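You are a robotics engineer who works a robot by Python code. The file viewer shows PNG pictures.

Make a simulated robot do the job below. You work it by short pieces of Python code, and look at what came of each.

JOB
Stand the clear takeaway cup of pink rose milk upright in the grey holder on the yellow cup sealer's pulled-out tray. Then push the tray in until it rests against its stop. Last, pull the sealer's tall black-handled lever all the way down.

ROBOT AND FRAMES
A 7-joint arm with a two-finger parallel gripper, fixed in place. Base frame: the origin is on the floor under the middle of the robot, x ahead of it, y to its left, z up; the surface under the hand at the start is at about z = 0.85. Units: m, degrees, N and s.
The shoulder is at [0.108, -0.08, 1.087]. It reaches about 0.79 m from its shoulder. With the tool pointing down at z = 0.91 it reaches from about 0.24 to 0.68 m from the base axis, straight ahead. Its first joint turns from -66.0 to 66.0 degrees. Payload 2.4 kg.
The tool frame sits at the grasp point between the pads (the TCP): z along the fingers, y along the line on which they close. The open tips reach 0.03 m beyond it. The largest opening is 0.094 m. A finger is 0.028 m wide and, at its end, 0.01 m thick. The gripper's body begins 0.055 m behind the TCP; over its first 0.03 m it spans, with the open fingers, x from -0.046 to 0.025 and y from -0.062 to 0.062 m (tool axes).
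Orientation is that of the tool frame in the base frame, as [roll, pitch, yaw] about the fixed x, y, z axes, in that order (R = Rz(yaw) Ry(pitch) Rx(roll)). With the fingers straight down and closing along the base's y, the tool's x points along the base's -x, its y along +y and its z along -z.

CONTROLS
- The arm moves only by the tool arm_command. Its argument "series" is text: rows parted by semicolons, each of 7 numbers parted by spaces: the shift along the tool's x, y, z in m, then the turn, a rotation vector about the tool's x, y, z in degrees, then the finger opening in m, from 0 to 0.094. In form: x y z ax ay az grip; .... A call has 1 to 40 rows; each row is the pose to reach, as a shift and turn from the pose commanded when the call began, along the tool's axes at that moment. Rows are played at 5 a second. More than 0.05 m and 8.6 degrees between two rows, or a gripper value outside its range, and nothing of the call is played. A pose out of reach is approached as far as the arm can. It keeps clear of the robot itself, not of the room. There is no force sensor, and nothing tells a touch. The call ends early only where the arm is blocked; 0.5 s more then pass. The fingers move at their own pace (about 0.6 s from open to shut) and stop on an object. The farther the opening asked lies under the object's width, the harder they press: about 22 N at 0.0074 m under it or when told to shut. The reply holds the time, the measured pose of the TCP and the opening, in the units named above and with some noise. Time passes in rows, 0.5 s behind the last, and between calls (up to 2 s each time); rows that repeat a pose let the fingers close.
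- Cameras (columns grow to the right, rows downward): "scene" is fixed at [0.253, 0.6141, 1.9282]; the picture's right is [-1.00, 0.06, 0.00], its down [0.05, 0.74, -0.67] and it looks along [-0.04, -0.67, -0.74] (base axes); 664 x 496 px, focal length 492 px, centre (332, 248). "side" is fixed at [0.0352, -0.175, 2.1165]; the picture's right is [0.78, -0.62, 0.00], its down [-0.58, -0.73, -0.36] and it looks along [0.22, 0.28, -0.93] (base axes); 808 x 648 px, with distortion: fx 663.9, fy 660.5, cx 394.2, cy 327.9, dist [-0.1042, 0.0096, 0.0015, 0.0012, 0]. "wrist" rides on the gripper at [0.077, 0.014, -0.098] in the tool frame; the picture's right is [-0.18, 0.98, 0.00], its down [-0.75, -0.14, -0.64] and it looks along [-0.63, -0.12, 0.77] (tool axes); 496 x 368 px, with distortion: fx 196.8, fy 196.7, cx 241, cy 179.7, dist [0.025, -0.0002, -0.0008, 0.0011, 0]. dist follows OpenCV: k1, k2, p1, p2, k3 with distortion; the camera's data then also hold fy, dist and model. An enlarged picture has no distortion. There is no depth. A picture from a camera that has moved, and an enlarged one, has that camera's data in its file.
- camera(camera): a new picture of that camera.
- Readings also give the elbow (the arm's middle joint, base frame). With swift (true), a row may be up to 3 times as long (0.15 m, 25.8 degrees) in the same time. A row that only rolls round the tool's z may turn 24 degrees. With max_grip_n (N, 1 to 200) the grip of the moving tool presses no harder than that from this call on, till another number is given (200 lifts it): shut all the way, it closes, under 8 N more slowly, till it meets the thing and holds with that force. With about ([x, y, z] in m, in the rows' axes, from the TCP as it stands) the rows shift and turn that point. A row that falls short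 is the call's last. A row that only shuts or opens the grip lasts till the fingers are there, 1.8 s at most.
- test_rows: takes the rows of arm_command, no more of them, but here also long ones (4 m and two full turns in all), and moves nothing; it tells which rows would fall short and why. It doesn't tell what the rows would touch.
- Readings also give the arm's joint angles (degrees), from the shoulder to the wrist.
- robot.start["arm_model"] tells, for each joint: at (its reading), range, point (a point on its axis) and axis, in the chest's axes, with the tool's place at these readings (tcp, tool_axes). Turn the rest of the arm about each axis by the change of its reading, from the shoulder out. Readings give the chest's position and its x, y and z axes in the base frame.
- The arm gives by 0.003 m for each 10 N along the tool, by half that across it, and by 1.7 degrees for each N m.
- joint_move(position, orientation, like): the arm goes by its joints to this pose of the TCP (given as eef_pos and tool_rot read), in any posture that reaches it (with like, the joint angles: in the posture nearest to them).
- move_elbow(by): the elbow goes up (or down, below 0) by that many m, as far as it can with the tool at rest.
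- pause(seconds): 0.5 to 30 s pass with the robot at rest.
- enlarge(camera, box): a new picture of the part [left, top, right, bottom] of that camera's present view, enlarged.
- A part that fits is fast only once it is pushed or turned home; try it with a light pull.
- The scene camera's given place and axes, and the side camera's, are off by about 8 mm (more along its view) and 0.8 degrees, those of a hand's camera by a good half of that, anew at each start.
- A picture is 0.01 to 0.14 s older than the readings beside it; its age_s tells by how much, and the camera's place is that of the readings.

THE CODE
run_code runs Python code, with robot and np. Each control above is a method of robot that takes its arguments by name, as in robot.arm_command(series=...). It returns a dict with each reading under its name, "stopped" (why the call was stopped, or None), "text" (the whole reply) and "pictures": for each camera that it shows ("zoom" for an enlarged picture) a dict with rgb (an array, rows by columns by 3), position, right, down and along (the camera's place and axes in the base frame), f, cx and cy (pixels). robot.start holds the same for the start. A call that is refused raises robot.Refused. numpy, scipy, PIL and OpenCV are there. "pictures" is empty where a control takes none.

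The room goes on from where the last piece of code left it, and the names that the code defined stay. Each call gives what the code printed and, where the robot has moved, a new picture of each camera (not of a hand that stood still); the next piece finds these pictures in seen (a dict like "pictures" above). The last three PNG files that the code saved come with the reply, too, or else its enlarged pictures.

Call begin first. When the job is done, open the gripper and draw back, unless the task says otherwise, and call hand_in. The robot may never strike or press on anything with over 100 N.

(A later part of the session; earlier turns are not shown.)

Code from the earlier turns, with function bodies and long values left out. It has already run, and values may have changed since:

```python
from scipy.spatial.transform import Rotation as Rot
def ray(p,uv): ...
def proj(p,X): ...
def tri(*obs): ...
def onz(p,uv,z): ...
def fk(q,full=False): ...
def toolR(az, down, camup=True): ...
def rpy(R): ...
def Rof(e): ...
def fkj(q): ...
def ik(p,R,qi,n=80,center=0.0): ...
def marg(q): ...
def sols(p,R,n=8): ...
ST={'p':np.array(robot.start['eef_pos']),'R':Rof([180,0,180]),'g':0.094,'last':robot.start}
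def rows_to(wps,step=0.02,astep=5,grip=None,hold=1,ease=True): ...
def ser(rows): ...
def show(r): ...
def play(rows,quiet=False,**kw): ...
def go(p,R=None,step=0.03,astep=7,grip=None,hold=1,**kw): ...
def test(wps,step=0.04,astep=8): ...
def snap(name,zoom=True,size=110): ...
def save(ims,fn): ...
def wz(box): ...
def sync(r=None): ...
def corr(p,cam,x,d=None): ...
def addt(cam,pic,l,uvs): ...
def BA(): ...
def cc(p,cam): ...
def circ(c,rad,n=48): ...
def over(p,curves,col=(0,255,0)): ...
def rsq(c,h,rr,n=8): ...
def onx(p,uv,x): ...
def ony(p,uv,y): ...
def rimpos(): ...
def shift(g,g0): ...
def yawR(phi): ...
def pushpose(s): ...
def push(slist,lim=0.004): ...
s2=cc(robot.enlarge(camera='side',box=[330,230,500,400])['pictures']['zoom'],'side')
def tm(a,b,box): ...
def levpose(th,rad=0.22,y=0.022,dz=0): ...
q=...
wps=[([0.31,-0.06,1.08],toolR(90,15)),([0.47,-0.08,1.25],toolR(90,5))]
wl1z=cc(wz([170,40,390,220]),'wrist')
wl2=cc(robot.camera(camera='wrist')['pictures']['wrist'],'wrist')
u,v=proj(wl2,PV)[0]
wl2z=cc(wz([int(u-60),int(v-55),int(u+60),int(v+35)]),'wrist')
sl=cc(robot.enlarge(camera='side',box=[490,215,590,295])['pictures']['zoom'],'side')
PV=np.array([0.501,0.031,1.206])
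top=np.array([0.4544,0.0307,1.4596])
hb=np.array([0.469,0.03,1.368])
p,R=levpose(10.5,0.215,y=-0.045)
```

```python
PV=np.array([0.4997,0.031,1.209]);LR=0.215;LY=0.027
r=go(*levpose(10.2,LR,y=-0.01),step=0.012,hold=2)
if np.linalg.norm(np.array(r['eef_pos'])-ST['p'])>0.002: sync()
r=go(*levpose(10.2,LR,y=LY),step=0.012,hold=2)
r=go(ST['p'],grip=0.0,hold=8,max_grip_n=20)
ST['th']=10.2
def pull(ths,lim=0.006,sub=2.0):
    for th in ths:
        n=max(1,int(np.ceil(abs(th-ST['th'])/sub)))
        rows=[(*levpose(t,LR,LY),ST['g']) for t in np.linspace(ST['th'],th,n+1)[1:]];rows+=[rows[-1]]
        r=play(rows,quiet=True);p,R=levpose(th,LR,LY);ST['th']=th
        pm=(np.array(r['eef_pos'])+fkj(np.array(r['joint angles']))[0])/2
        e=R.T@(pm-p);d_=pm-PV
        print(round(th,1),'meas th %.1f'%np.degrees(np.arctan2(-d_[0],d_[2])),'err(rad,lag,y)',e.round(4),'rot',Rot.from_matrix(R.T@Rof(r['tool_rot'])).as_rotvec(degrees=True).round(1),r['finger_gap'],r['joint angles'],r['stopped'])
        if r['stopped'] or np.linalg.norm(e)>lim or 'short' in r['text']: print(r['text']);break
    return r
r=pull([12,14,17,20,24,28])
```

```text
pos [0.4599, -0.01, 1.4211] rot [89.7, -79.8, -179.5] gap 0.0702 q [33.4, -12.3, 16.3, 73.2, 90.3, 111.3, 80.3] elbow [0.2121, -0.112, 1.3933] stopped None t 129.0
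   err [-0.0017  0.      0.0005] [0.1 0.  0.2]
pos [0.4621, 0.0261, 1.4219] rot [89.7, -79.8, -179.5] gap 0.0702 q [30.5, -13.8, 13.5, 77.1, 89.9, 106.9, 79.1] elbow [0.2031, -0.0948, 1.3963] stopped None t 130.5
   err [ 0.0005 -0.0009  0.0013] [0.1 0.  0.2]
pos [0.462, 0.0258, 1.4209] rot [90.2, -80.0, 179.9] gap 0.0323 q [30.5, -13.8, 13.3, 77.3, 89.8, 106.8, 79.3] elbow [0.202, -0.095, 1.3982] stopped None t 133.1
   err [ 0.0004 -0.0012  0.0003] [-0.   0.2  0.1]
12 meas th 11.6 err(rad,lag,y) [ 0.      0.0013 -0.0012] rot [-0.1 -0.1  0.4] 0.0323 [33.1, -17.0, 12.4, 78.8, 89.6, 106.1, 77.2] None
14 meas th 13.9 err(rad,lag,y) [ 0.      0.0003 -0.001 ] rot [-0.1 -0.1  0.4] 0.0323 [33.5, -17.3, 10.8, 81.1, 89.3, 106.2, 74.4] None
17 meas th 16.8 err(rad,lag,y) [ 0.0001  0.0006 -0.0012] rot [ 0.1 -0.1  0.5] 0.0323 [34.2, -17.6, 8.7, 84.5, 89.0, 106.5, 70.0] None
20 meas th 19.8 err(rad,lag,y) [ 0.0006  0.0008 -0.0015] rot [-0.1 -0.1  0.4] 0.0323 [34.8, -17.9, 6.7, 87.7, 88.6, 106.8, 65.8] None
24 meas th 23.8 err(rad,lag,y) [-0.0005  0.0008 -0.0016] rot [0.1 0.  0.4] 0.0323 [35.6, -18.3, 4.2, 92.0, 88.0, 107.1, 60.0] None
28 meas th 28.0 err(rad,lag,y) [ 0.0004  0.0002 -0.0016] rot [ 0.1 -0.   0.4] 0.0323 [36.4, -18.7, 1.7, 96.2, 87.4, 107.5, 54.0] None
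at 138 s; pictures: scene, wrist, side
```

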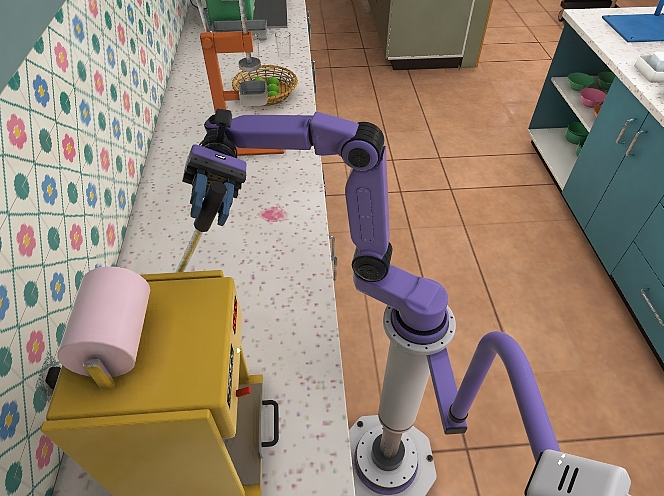

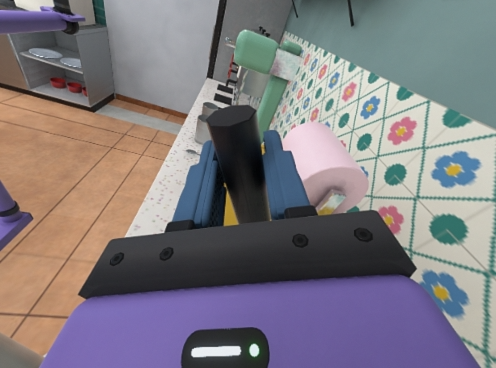

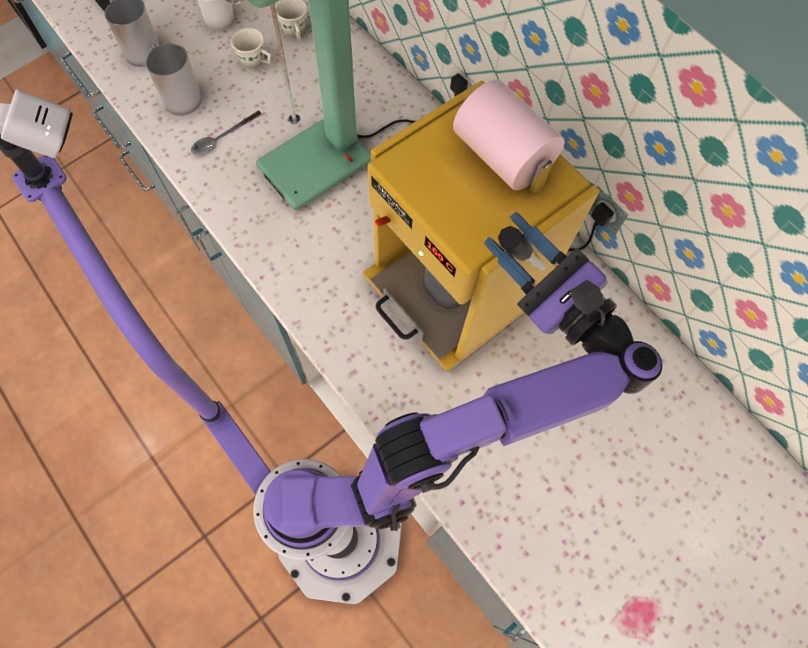

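```python
r=pull([32,36,40,44,48,51,54,57,60,62,64,66,68,70],lim=0.0055)
```

```text
32 meas th 32.0 err(rad,lag,y) [ 0.0001  0.     -0.0009] rot [ 0.  -0.1  0.3] 0.0323 [37.2, -19.1, -0.5, 100.3, 86.8, 107.8, 48.1] None
36 meas th 35.8 err(rad,lag,y) [ 0.0002  0.0009 -0.0014] rot [-0.1 -0.1  0.6] 0.0323 [37.9, -19.4, -2.5, 104.1, 86.1, 108.0, 42.3] None
40 meas th 39.4 err(rad,lag,y) [-0.0003  0.0021 -0.0014] rot [-0.2 -0.2  0.6] 0.0323 [38.6, -19.6, -4.3, 108.0, 85.4, 108.3, 36.2] None
44 meas th 43.5 err(rad,lag,y) [-0.      0.0018 -0.0012] rot [-0.1 -0.1  0.7] 0.0323 [39.4, -19.9, -6.0, 111.8, 84.6, 108.4, 30.0] None
48 meas th 47.3 err(rad,lag,y) [-0.0001  0.0025 -0.0015] rot [-0.1 -0.1  0.9] 0.0322 [40.1, -20.2, -7.3, 115.2, 83.8, 108.7, 24.0] None
51 meas th 50.5 err(rad,lag,y) [ 0.      0.002  -0.0008] rot [-0.1 -0.2  0.6] 0.0319 [40.6, -20.4, -8.3, 118.1, 83.0, 108.7, 18.6] None
54 meas th 53.5 err(rad,lag,y) [-0.0004  0.002  -0.001 ] rot [-0.3 -0.2  0.5] 0.0319 [41.1, -20.6, -9.0, 120.7, 82.3, 108.8, 13.6] None
57 meas th 56.1 err(rad,lag,y) [-0.0004  0.0034 -0.0008] rot [-0.3 -0.3  0.9] 0.0319 [41.6, -20.8, -9.5, 123.0, 81.6, 108.7, 9.0] None
60 meas th 59.2 err(rad,lag,y) [-0.      0.0029 -0.0014] rot [-0.2 -0.1  0.8] 0.0319 [42.0, -21.0, -9.9, 125.5, 80.7, 108.7, 3.6] None
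62 meas th 61.3 err(rad,lag,y) [ 0.0001  0.0027 -0.0004] rot [-0.2 -0.4  0.8] 0.032 [42.3, -21.2, -10.1, 127.3, 80.2, 108.5, 0.0] None
64 meas th 63.0 err(rad,lag,y) [-0.0003  0.0038 -0.0014] rot [-0.3 -0.2  1. ] 0.0321 [42.6, -21.3, -10.1, 128.7, 79.7, 108.4, -3.4] None
66 meas th 65.0 err(rad,lag,y) [-0.0002  0.0039 -0.0011] rot [-0.1 -0.1  1. ] 0.0321 [42.9, -21.4, -10.0, 130.2, 79.1, 108.3, -7.0] None
68 meas th 67.2 err(rad,lag,y) [-0.0006  0.0029 -0.0012] rot [-0.2 -0.2  0.8] 0.0321 [43.1, -21.6, -9.8, 131.7, 78.4, 108.1, -10.9] None
70 meas th 69.3 err(rad,lag,y) [-0.0006  0.0028 -0.0004] rot [-0.3 -0.2  0.7] 0.0321 [43.4, -21.7, -9.6, 133.2, 77.9, 107.8, -14.8] None
at 148 s; pictures: scene, wrist, side
```

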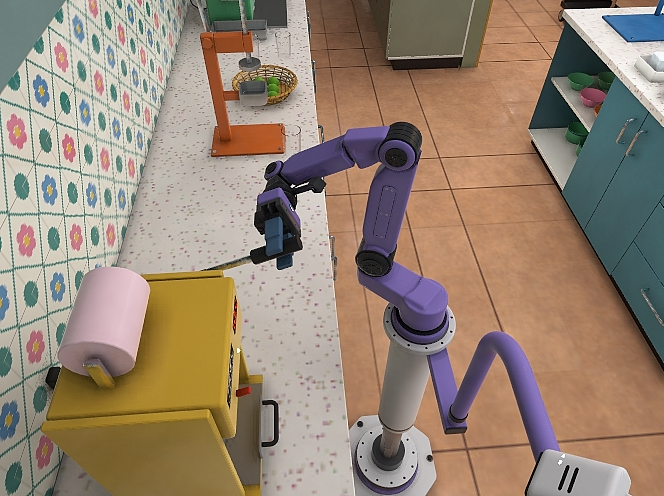

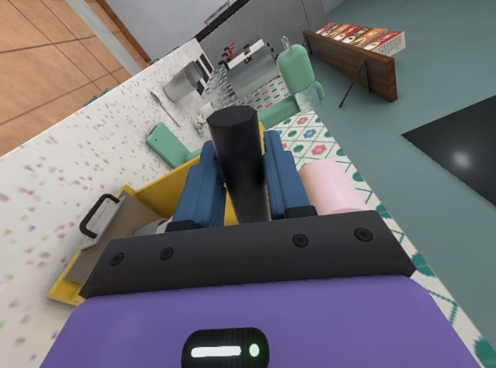

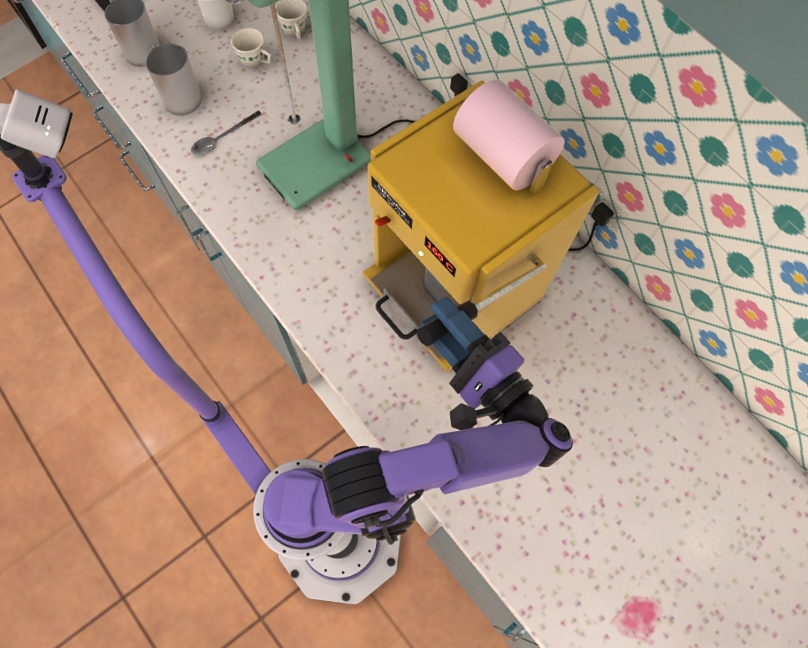

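```python
r=pull(list(np.arange(71.5,105,1.5)),lim=0.0075)
```

```text
71.5 meas th 70.7 err(rad,lag,y) [-0.001   0.0031 -0.001 ] rot [-0.1 -0.1  0.7] 0.0321 [43.6, -21.8, -9.3, 134.1, 77.3, 107.7, -17.4] None
73.0 meas th 72.1 err(rad,lag,y) [-0.0005  0.0035 -0.0017] rot [-0.2 -0.2  0.7] 0.0321 [43.8, -21.9, -9.0, 135.2, 76.9, 107.4, -20.4] None
74.5 meas th 73.4 err(rad,lag,y) [-0.0005  0.004  -0.0017] rot [-0.3 -0.3  1. ] 0.0322 [44.0, -22.0, -8.8, 136.2, 76.7, 107.1, -23.0] None
76.0 meas th 75.0 err(rad,lag,y) [-0.      0.0037 -0.0013] rot [-0.1 -0.2  0.7] 0.0322 [44.1, -22.1, -8.2, 137.1, 76.0, 106.9, -26.1] None
77.5 meas th 76.7 err(rad,lag,y) [-0.0008  0.0031 -0.0015] rot [-0.2 -0.2  0.9] 0.0322 [46.3, -25.4, -7.4, 137.7, 76.5, 105.7, -28.7] None
79.0 meas th 78.1 err(rad,lag,y) [-0.0005  0.0032 -0.0007] rot [-0.1 -0.1  1. ] 0.0322 [46.4, -25.5, -6.8, 138.5, 76.0, 105.4, -31.7] None
80.5 meas th 79.7 err(rad,lag,y) [-0.0006  0.003  -0.0012] rot [-0.5 -0.5  0.6] 0.0322 [49.0, -29.4, -5.6, 139.0, 76.8, 104.0, -34.8] None
82.0 meas th 81.2 err(rad,lag,y) [-0.0004  0.003  -0.0011] rot [-0.2 -0.3  0.7] 0.0322 [49.1, -29.5, -4.9, 139.7, 76.4, 103.7, -37.7] None
83.5 meas th 82.7 err(rad,lag,y) [-0.0008  0.0029 -0.0011] rot [-0.2 -0.1  0.7] 0.0322 [49.2, -29.6, -4.0, 140.4, 75.9, 103.3, -40.7] None
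85.0 meas th 83.7 err(rad,lag,y) [-0.0012  0.0047 -0.0014] rot [-0.4 -0.4  0.9] 0.0325 [49.3, -29.6, -3.4, 141.1, 75.8, 103.0, -43.6] None
86.5 meas th 85.2 err(rad,lag,y) [-0.0009  0.0047 -0.0011] rot [-0.4 -0.2  0.8] 0.0326 [49.3, -29.7, -2.4, 141.6, 75.4, 102.8, -46.4] None
88.0 meas th 85.3 err(rad,lag,y) [-0.0014  0.0102 -0.0011] rot [-1.  -0.3  0.9] 0.0328 [49.3, -29.7, -2.1, 141.8, 75.7, 103.0, -48.3] None
clock: 154.4
eef_pos: [0.2862, 0.0259, 1.2264]
tool_rot: [89.0, -2.9, 179.7]
finger_gap: 0.0328
joint angles: [49.3, -29.7, -2.1, 141.8, 75.7, 103.0, -48.3]
elbow: [0.1013, -0.1068, 1.4144]
joints allow a turn about the tool's z of: [220.0, -120.0]
chest position: [0.0005, -0.0001, 1.1196]
chest axes: [[1.0, 0.0, 0.0], [0.0, 1.0, 0.0001], [0.0, -0.0001, 1.0]]
at 154 s; pictures: scene, wrist, side
```

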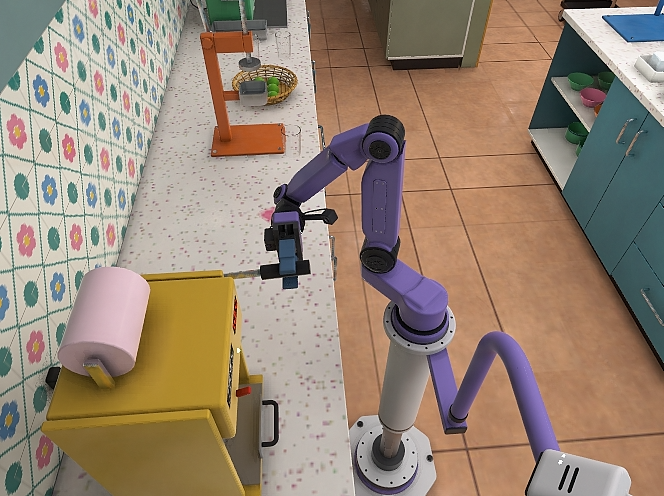

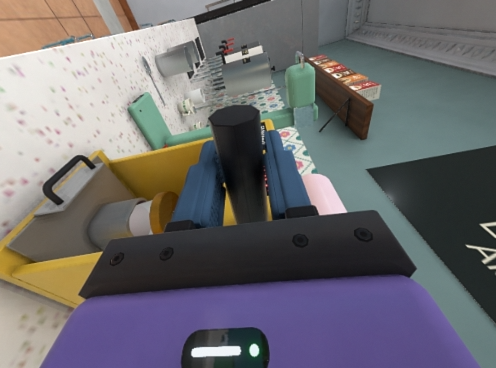

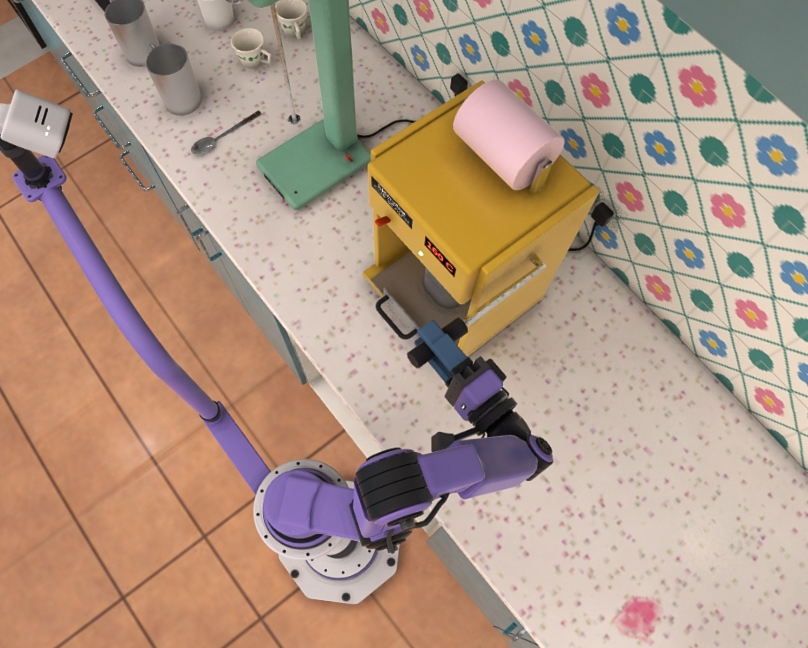

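```python
r=pull([87.2],lim=0.02)
r=robot.pause(seconds=2.0);show(r)
wd=cc(wz([60,160,220,280]),'wrist')
sd1=cc(robot.enlarge(camera='side',box=[360,220,570,390])['pictures']['zoom'],'side')
sc1=cc(robot.enlarge(camera='scene',box=[200,220,340,325])['pictures']['zoom'],'scene')
```

```text
87.2 meas th 85.3 err(rad,lag,y) [-0.0011  0.0072 -0.001 ] rot [-0.5 -0.   0.3] 0.0327 [49.2, -29.7, -2.1, 141.5, 75.3, 103.0, -47.9] None
pos [0.2861, 0.0259, 1.2265] rot [89.5, -3.1, 179.9] gap 0.0327 q [49.2, -29.6, -2.2, 141.6, 75.4, 103.0, -47.9] elbow [0.1013, -0.1068, 1.4144] stopped None t 157.0
at 157 s; pictures: scene, wrist, side, 221_zoom.png, 222_zoom.png, 223_zoom.png
```

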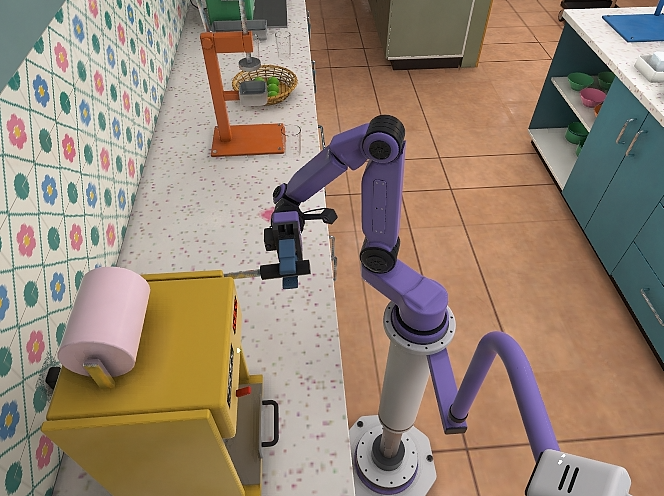

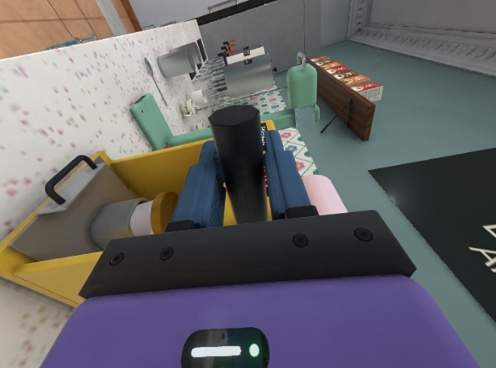

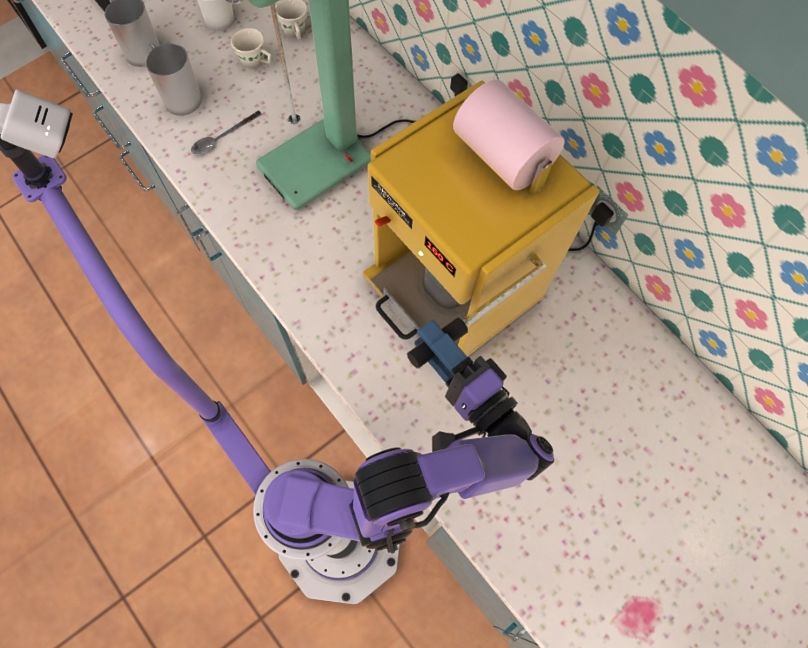

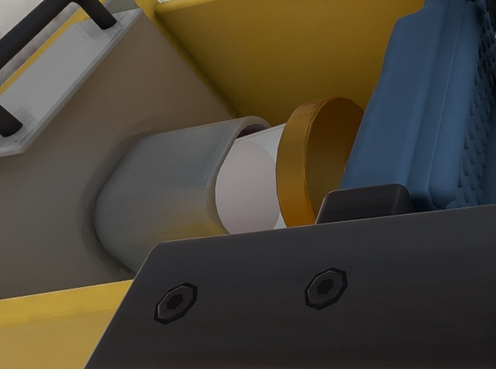

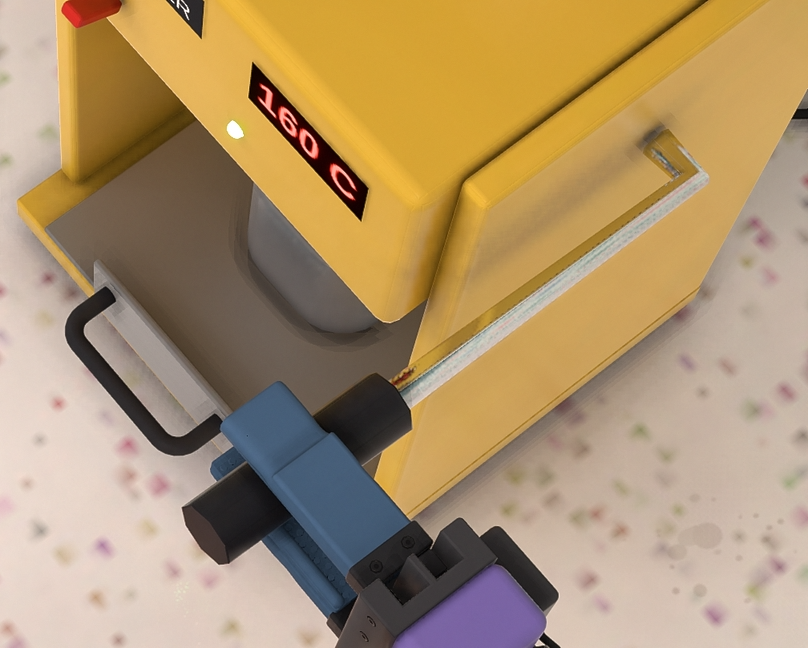

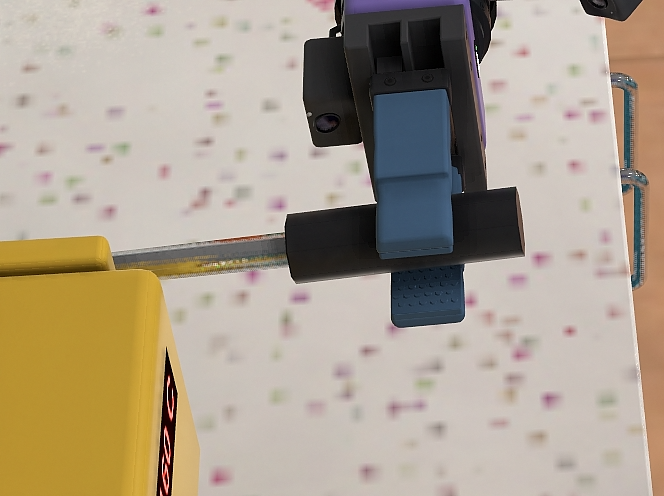

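```python
r=pull([86.3,85.6],lim=0.02)
sc2=cc(robot.enlarge(camera='scene',box=[200,220,340,325])['pictures']['zoom'],'scene')
for g in (0.038,0.044,0.052):
    r=go(ST['p'],grip=g,hold=3)
sc3=cc(robot.enlarge(camera='scene',box=[200,220,340,325])['pictures']['zoom'],'scene')
print(tm(sc1,sc2,(490,175,540,270)),tm(sc1,sc3,(490,175,540,270)))
save([sc2['rgb'],sc3['rgb']],'a.png')
```

```text
86.3 meas th 85.2 err(rad,lag,y) [-0.0009  0.0041 -0.001 ] rot [-0.6 -0.2 -0. ] 0.0327 [49.2, -29.6, -2.4, 141.6, 75.4, 102.9, -47.2] None
85.6 meas th 84.4 err(rad,lag,y) [-0.0011  0.0044 -0.0018] rot [-0.3 -0.   0.4] 0.0323 [49.1, -29.5, -2.8, 141.1, 75.4, 103.1, -45.2] None
pos [0.2843, 0.0263, 1.2304] rot [89.7, -4.0, 179.9] gap 0.0393 q [49.1, -29.5, -3.1, 141.4, 75.4, 103.1, -45.8] elbow [0.0993, -0.1052, 1.4137] stopped None t 159.5
   err [-0.001  -0.0007  0.0049] [ 0.3 -0.4 -0.1]
pos [0.2845, 0.0262, 1.2303] rot [89.8, -4.3, 179.8] gap 0.045 q [49.1, -29.5, -3.2, 141.4, 75.3, 103.0, -45.5] elbow [0.0958, -0.1046, 1.4117] stopped None t 160.9
   err [-0.0008 -0.0008  0.0048] [ 0.2 -0.1 -0.2]
pos [0.2846, 0.0263, 1.2302] rot [89.7, -4.2, 179.8] gap 0.0527 q [49.1, -29.5, -3.1, 141.4, 75.4, 103.0, -45.7] elbow [0.0989, -0.1045, 1.4111] stopped None t 162.3
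   err [-0.0007 -0.0007  0.0047] [ 0.3 -0.2 -0.2]
(-1, -5, 0.987) (-3, -15, 0.818)
at 162 s; pictures: scene, wrist, side, a.png
```

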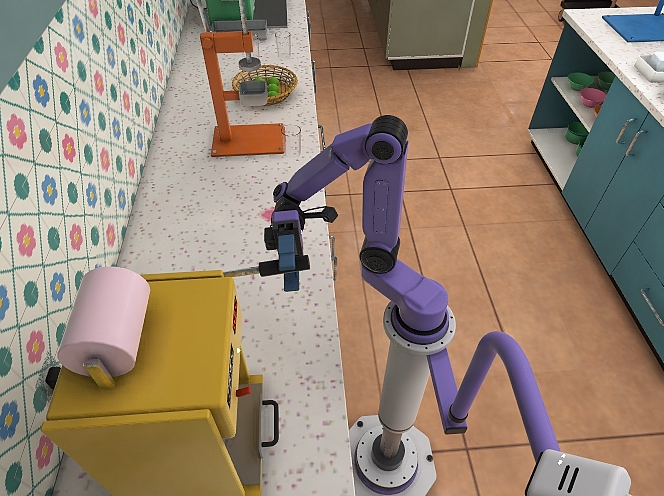

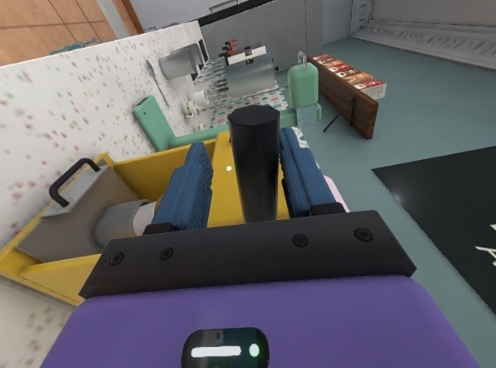

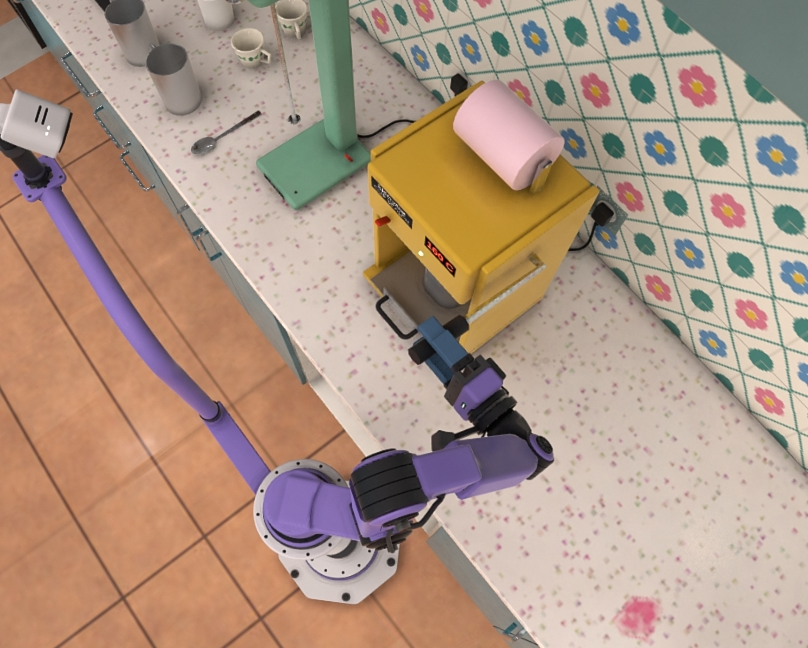

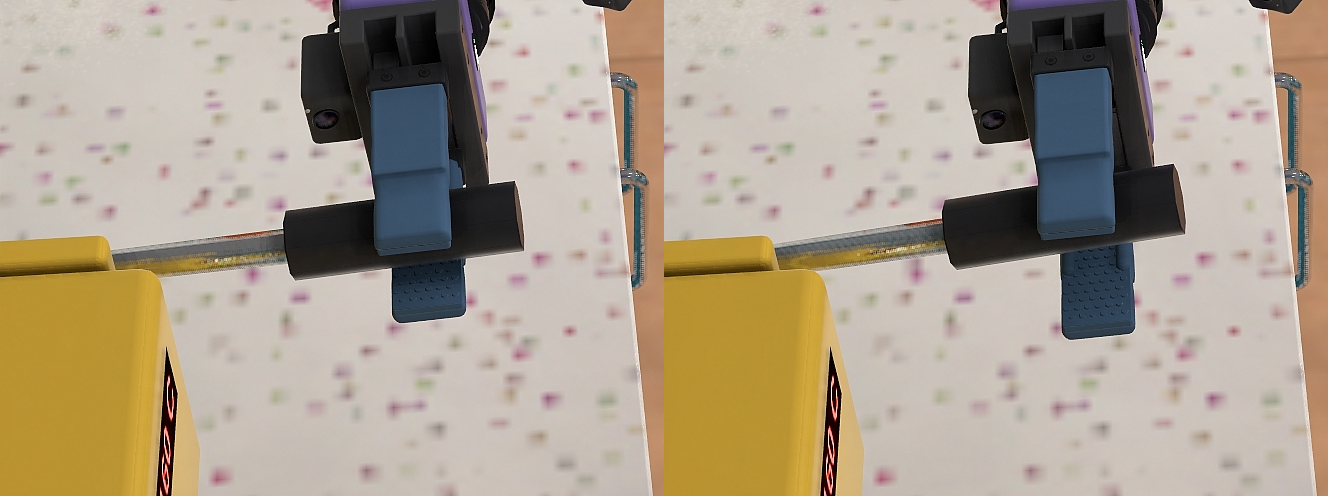

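```python
rows=[(*levpose(t,LR,LY),g) for t,g in zip(np.linspace(84,74,8),np.linspace(0.052,0.034,8))]
r=play(rows);ST['th']=74;ST['g']=0.0
r=pull([66,56,46,36,26,18,14],lim=0.008,sub=2.5)
```

```text
pos [0.2926, 0.0272, 1.2702] rot [89.8, -15.9, -179.9] gap 0.0352 q [47.7, -28.2, -8.1, 135.3, 78.0, 105.6, -22.9] elbow [0.076, -0.0935, 1.4105] stopped None t 164.3
   err [-0.0004  0.0002  0.0019] [ 0.2 -0.1  0. ]
66 meas th 65.4 err(rad,lag,y) [ 0.0014  0.0021 -0.0001] rot [ 0.1 -0.2  0.5] 0.0322 [46.5, -27.2, -9.6, 129.8, 79.9, 106.6, -7.1] None
56 meas th 55.5 err(rad,lag,y) [ 0.0013  0.0019 -0.0004] rot [0.2 0.  0.7] 0.0322 [44.8, -26.0, -8.9, 121.7, 82.3, 107.2, 10.7] None
46 meas th 45.7 err(rad,lag,y) [ 0.0009  0.0011 -0.0002] rot [0.2 0.  0.5] 0.0322 [42.8, -24.8, -6.3, 112.9, 84.5, 107.3, 27.0] None
36 meas th 35.8 err(rad,lag,y) [ 0.002   0.0006 -0.0003] rot [0.1 0.  0.5] 0.0322 [40.6, -23.5, -2.1, 103.4, 86.4, 107.0, 42.7] None
26 meas th 25.9 err(rad,lag,y) [ 0.0019  0.0005 -0.    ] rot [0.3 0.  0.5] 0.0323 [38.4, -22.0, 3.3, 93.4, 88.0, 106.4, 57.4] None
18 meas th 17.9 err(rad,lag,y) [0.0018 0.0003 0.0001] rot [ 0.1 -0.   0.4] 0.0322 [36.4, -20.7, 8.4, 84.8, 89.0, 105.9, 69.1] None
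14 meas th 13.8 err(rad,lag,y) [0.0019 0.0006 0.    ] rot [ 0.1 -0.   0.5] 0.0322 [35.3, -19.9, 11.2, 80.2, 89.5, 105.6, 75.0] None
at 173 s; pictures: scene, wrist, side
```

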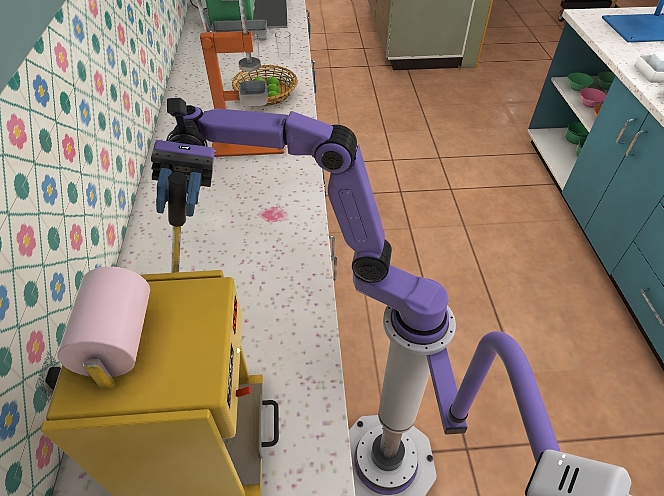

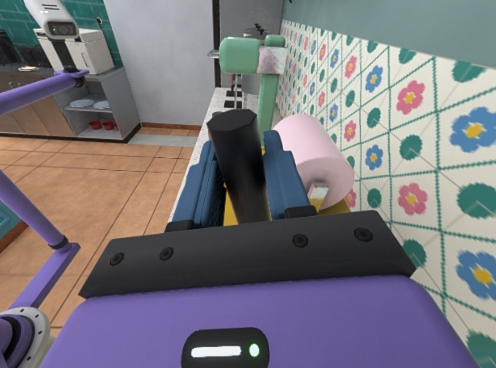

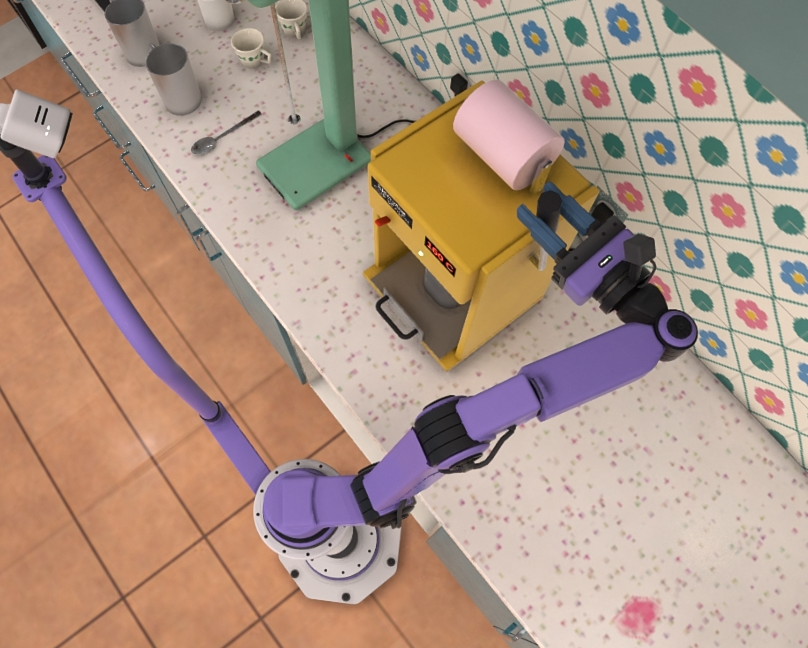

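```python
r=pull([12,10.6],lim=0.008)
r=go(ST['p'],grip=0.08,hold=6)
r=go(*levpose(10.6,LR,y=-0.035),step=0.015,hold=1)
if np.linalg.norm(np.array(r['eef_pos'])-ST['p'])>0.003: sync()
wps=[([0.39,-0.07,1.25],toolR(90,12)),([0.31,-0.06,1.08],toolR(90,15)),([0.315,0.14,1.03],toolR(85,12))]
test(wps)
for i,w in enumerate(wps):
    r=go(*w,step=0.03,astep=7,hold=1,grip=0.08 if i==0 else 0.04)
    if r['stopped'] or np.linalg.norm(np.array(r['eef_pos'])-ST['p'])>0.006: break
w_=cc(wz([300,20,496,220]),'wrist')
s2d=cc(robot.enlarge(camera='side',box=[330,230,500,400])['pictures']['zoom'],'side')
```

```text
12 meas th 11.8 err(rad,lag,y) [0.0017 0.0008 0.0006] rot [0.2 0.  0.5] 0.0322 [34.8, -19.6, 12.7, 77.9, 89.8, 105.5, 77.9] None
10.6 meas th 10.4 err(rad,lag,y) [0.0025 0.0006 0.0005] rot [ 0.2 -0.   0.5] 0.0322 [34.5, -19.3, 13.6, 76.4, 89.9, 105.4, 79.8] None
pos [0.4612, 0.0258, 1.4211] rot [91.0, -79.3, 179.0] gap 0.0795 q [34.5, -19.2, 13.7, 76.4, 89.8, 105.3, 79.1] elbow [0.2015, -0.099, 1.399] stopped None t 176.1
   err [ 0.001  -0.0012  0.0008] [-0.2 -0.1 -0. ]
pos [0.4623, -0.0359, 1.4222] rot [91.0, -79.3, 179.0] gap 0.0795 q [38.6, -15.7, 18.8, 69.4, 90.5, 112.9, 81.1] elbow [0.2151, -0.1299, 1.3862] stopped None t 177.8
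   err [ 0.0021 -0.0009  0.0019] [-0.2 -0.1 -0. ]
every row is in reach
pos [0.3911, -0.0707, 1.2518] rot [-179.8, -78.1, 90.2] gap 0.0795 q [49.0, -20.8, 14.0, 104.5, 65.0, 108.3, 54.5] elbow [0.1746, -0.1463, 1.395] stopped None t 180.3
   err [ 0.0011 -0.0007  0.0018] [0.1 0.  0.4]
pos [0.3094, -0.0613, 1.0799] rot [179.8, -75.2, 90.3] gap 0.0406 q [53.8, -21.9, 25.5, 133.1, 55.3, 87.1, 18.0] elbow [0.2066, -0.1861, 1.3732] stopped None t 182.6
   err [-0.0006 -0.0013 -0.0001] [ 0.2 -0.1  0.1]
pos [0.3147, 0.1389, 1.0315] rot [179.9, -77.8, 85.0] gap 0.0406 q [47.5, -59.7, 35.3, 145.5, 107.4, 78.1, -0.8] elbow [0.2759, -0.0583, 1.3415] stopped None t 185.2
   err [-0.0003 -0.0011  0.0015] [-0.2 -0.  -0.1]
at 185 s; pictures: scene, wrist, side, 250_zoom.png, 251_zoom.png
```

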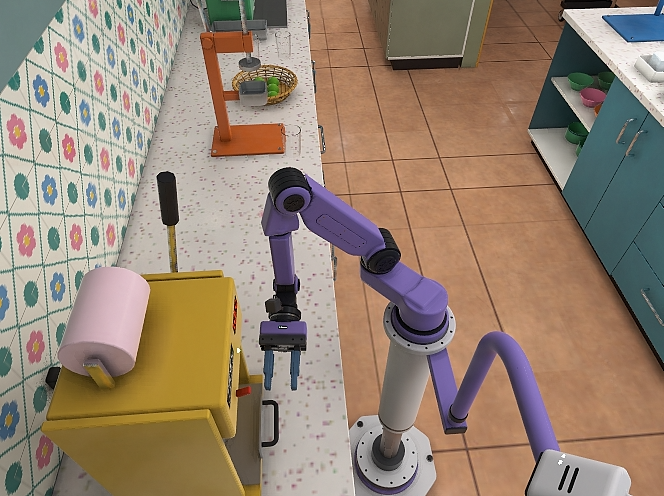

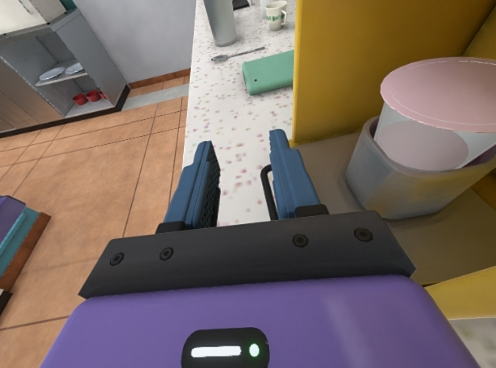

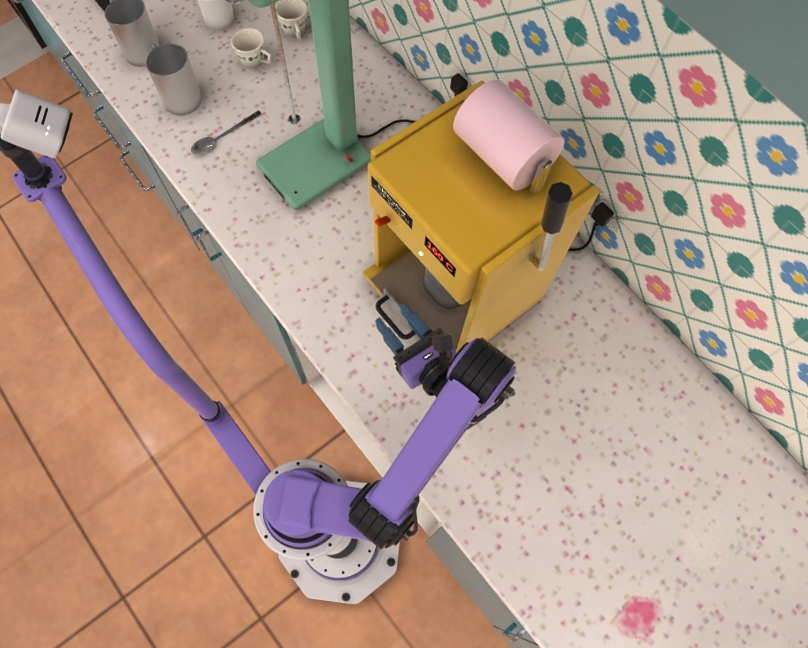

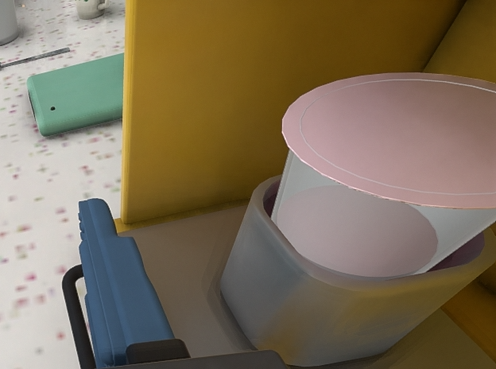

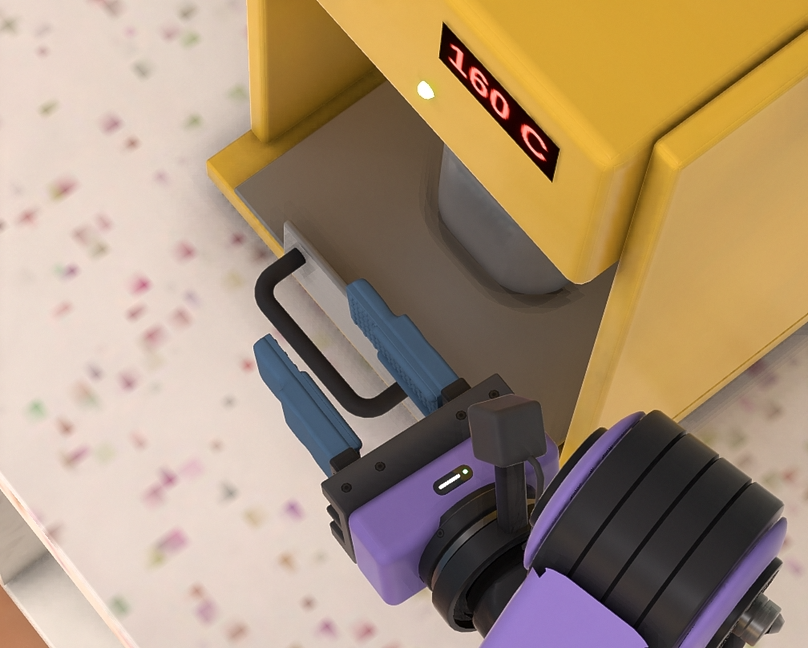

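```python
r=go([0.31,-0.04,1.08],toolR(90,20),step=0.03,hold=0)
r=go([0.32,-0.18,1.13],toolR(90,40),step=0.03,grip=0.094,hold=4)
s2e=cc(robot.enlarge(camera='side',box=[330,230,500,400])['pictures']['zoom'],'side')
print(tm(s2,s2e,(470,465,520,505)),tm(s2,s2e,(225,170,260,205)),tm(s2,s2e,(505,515,545,550)))
```

```text
pos [0.3107, -0.0406, 1.0793] rot [-179.9, -69.9, 89.6] gap 0.0406 q [55.8, -29.6, 20.6, 135.2, 58.5, 81.8, 21.9] elbow [0.1914, -0.1702, 1.3853] stopped None t 187.6
   err [ 0.0007 -0.0006 -0.0007] [-0.1  0.  -0.3]
pos [0.321, -0.1829, 1.1309] rot [-179.7, -50.2, 89.8] gap 0.0938 q [51.9, -8.1, 14.6, 111.7, 33.6, 93.0, 35.7] elbow [0.1531, -0.175, 1.3943] stopped None t 190.0
   err [ 0.001  -0.0029  0.0009] [0.2 0.2 0. ]
(0, 0, 0.995) (0, 0, 0.998) (0, 0, 0.985)
at 190 s; pictures: scene, wrist, side, 255_zoom.png
```

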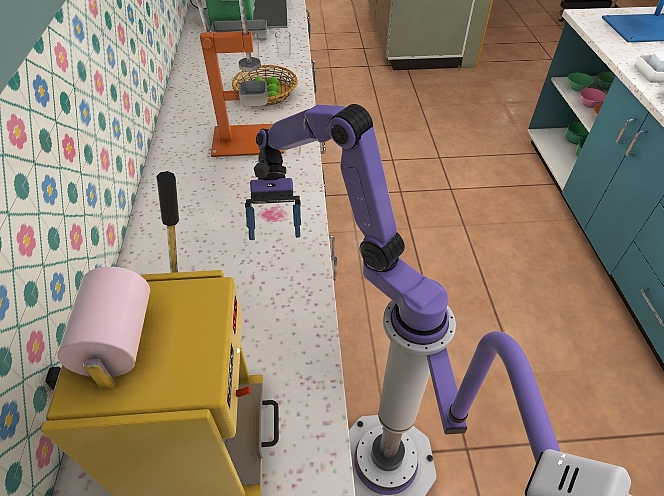

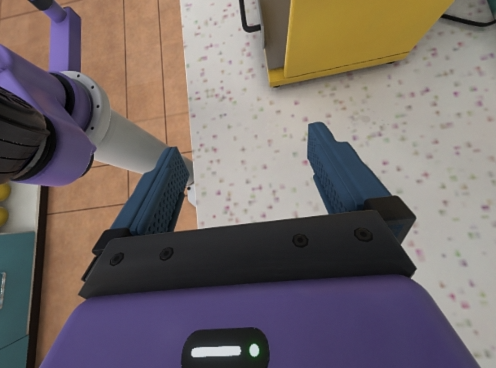

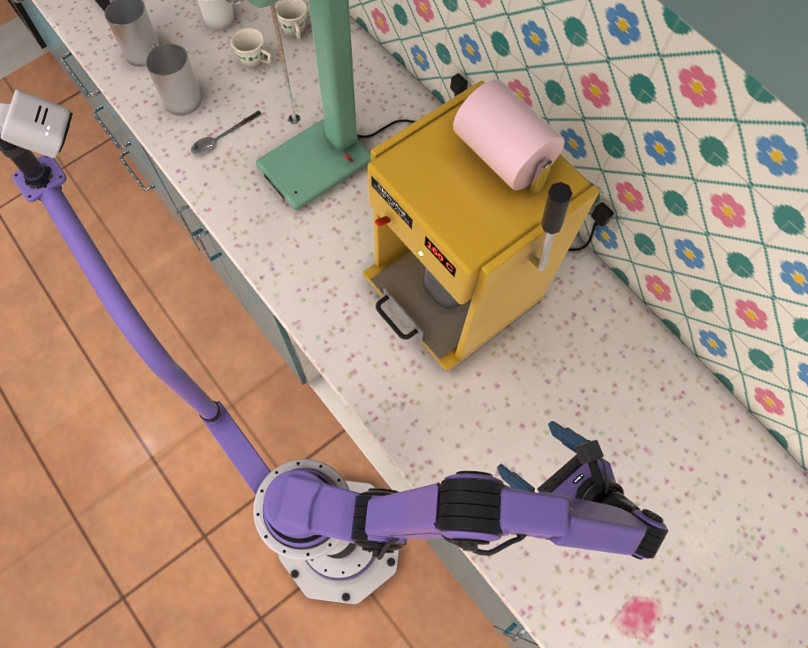

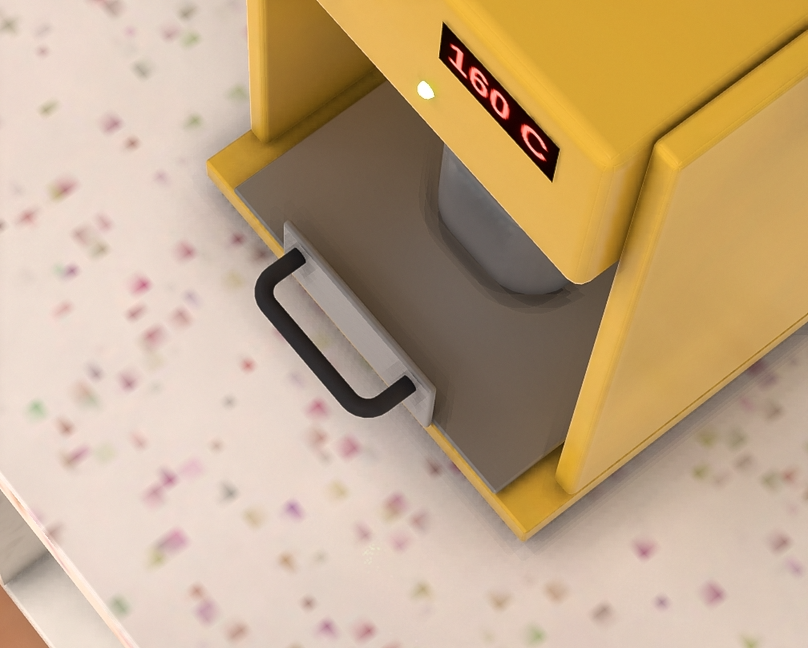

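Request:
hand_in()

```text
Handed in.
```

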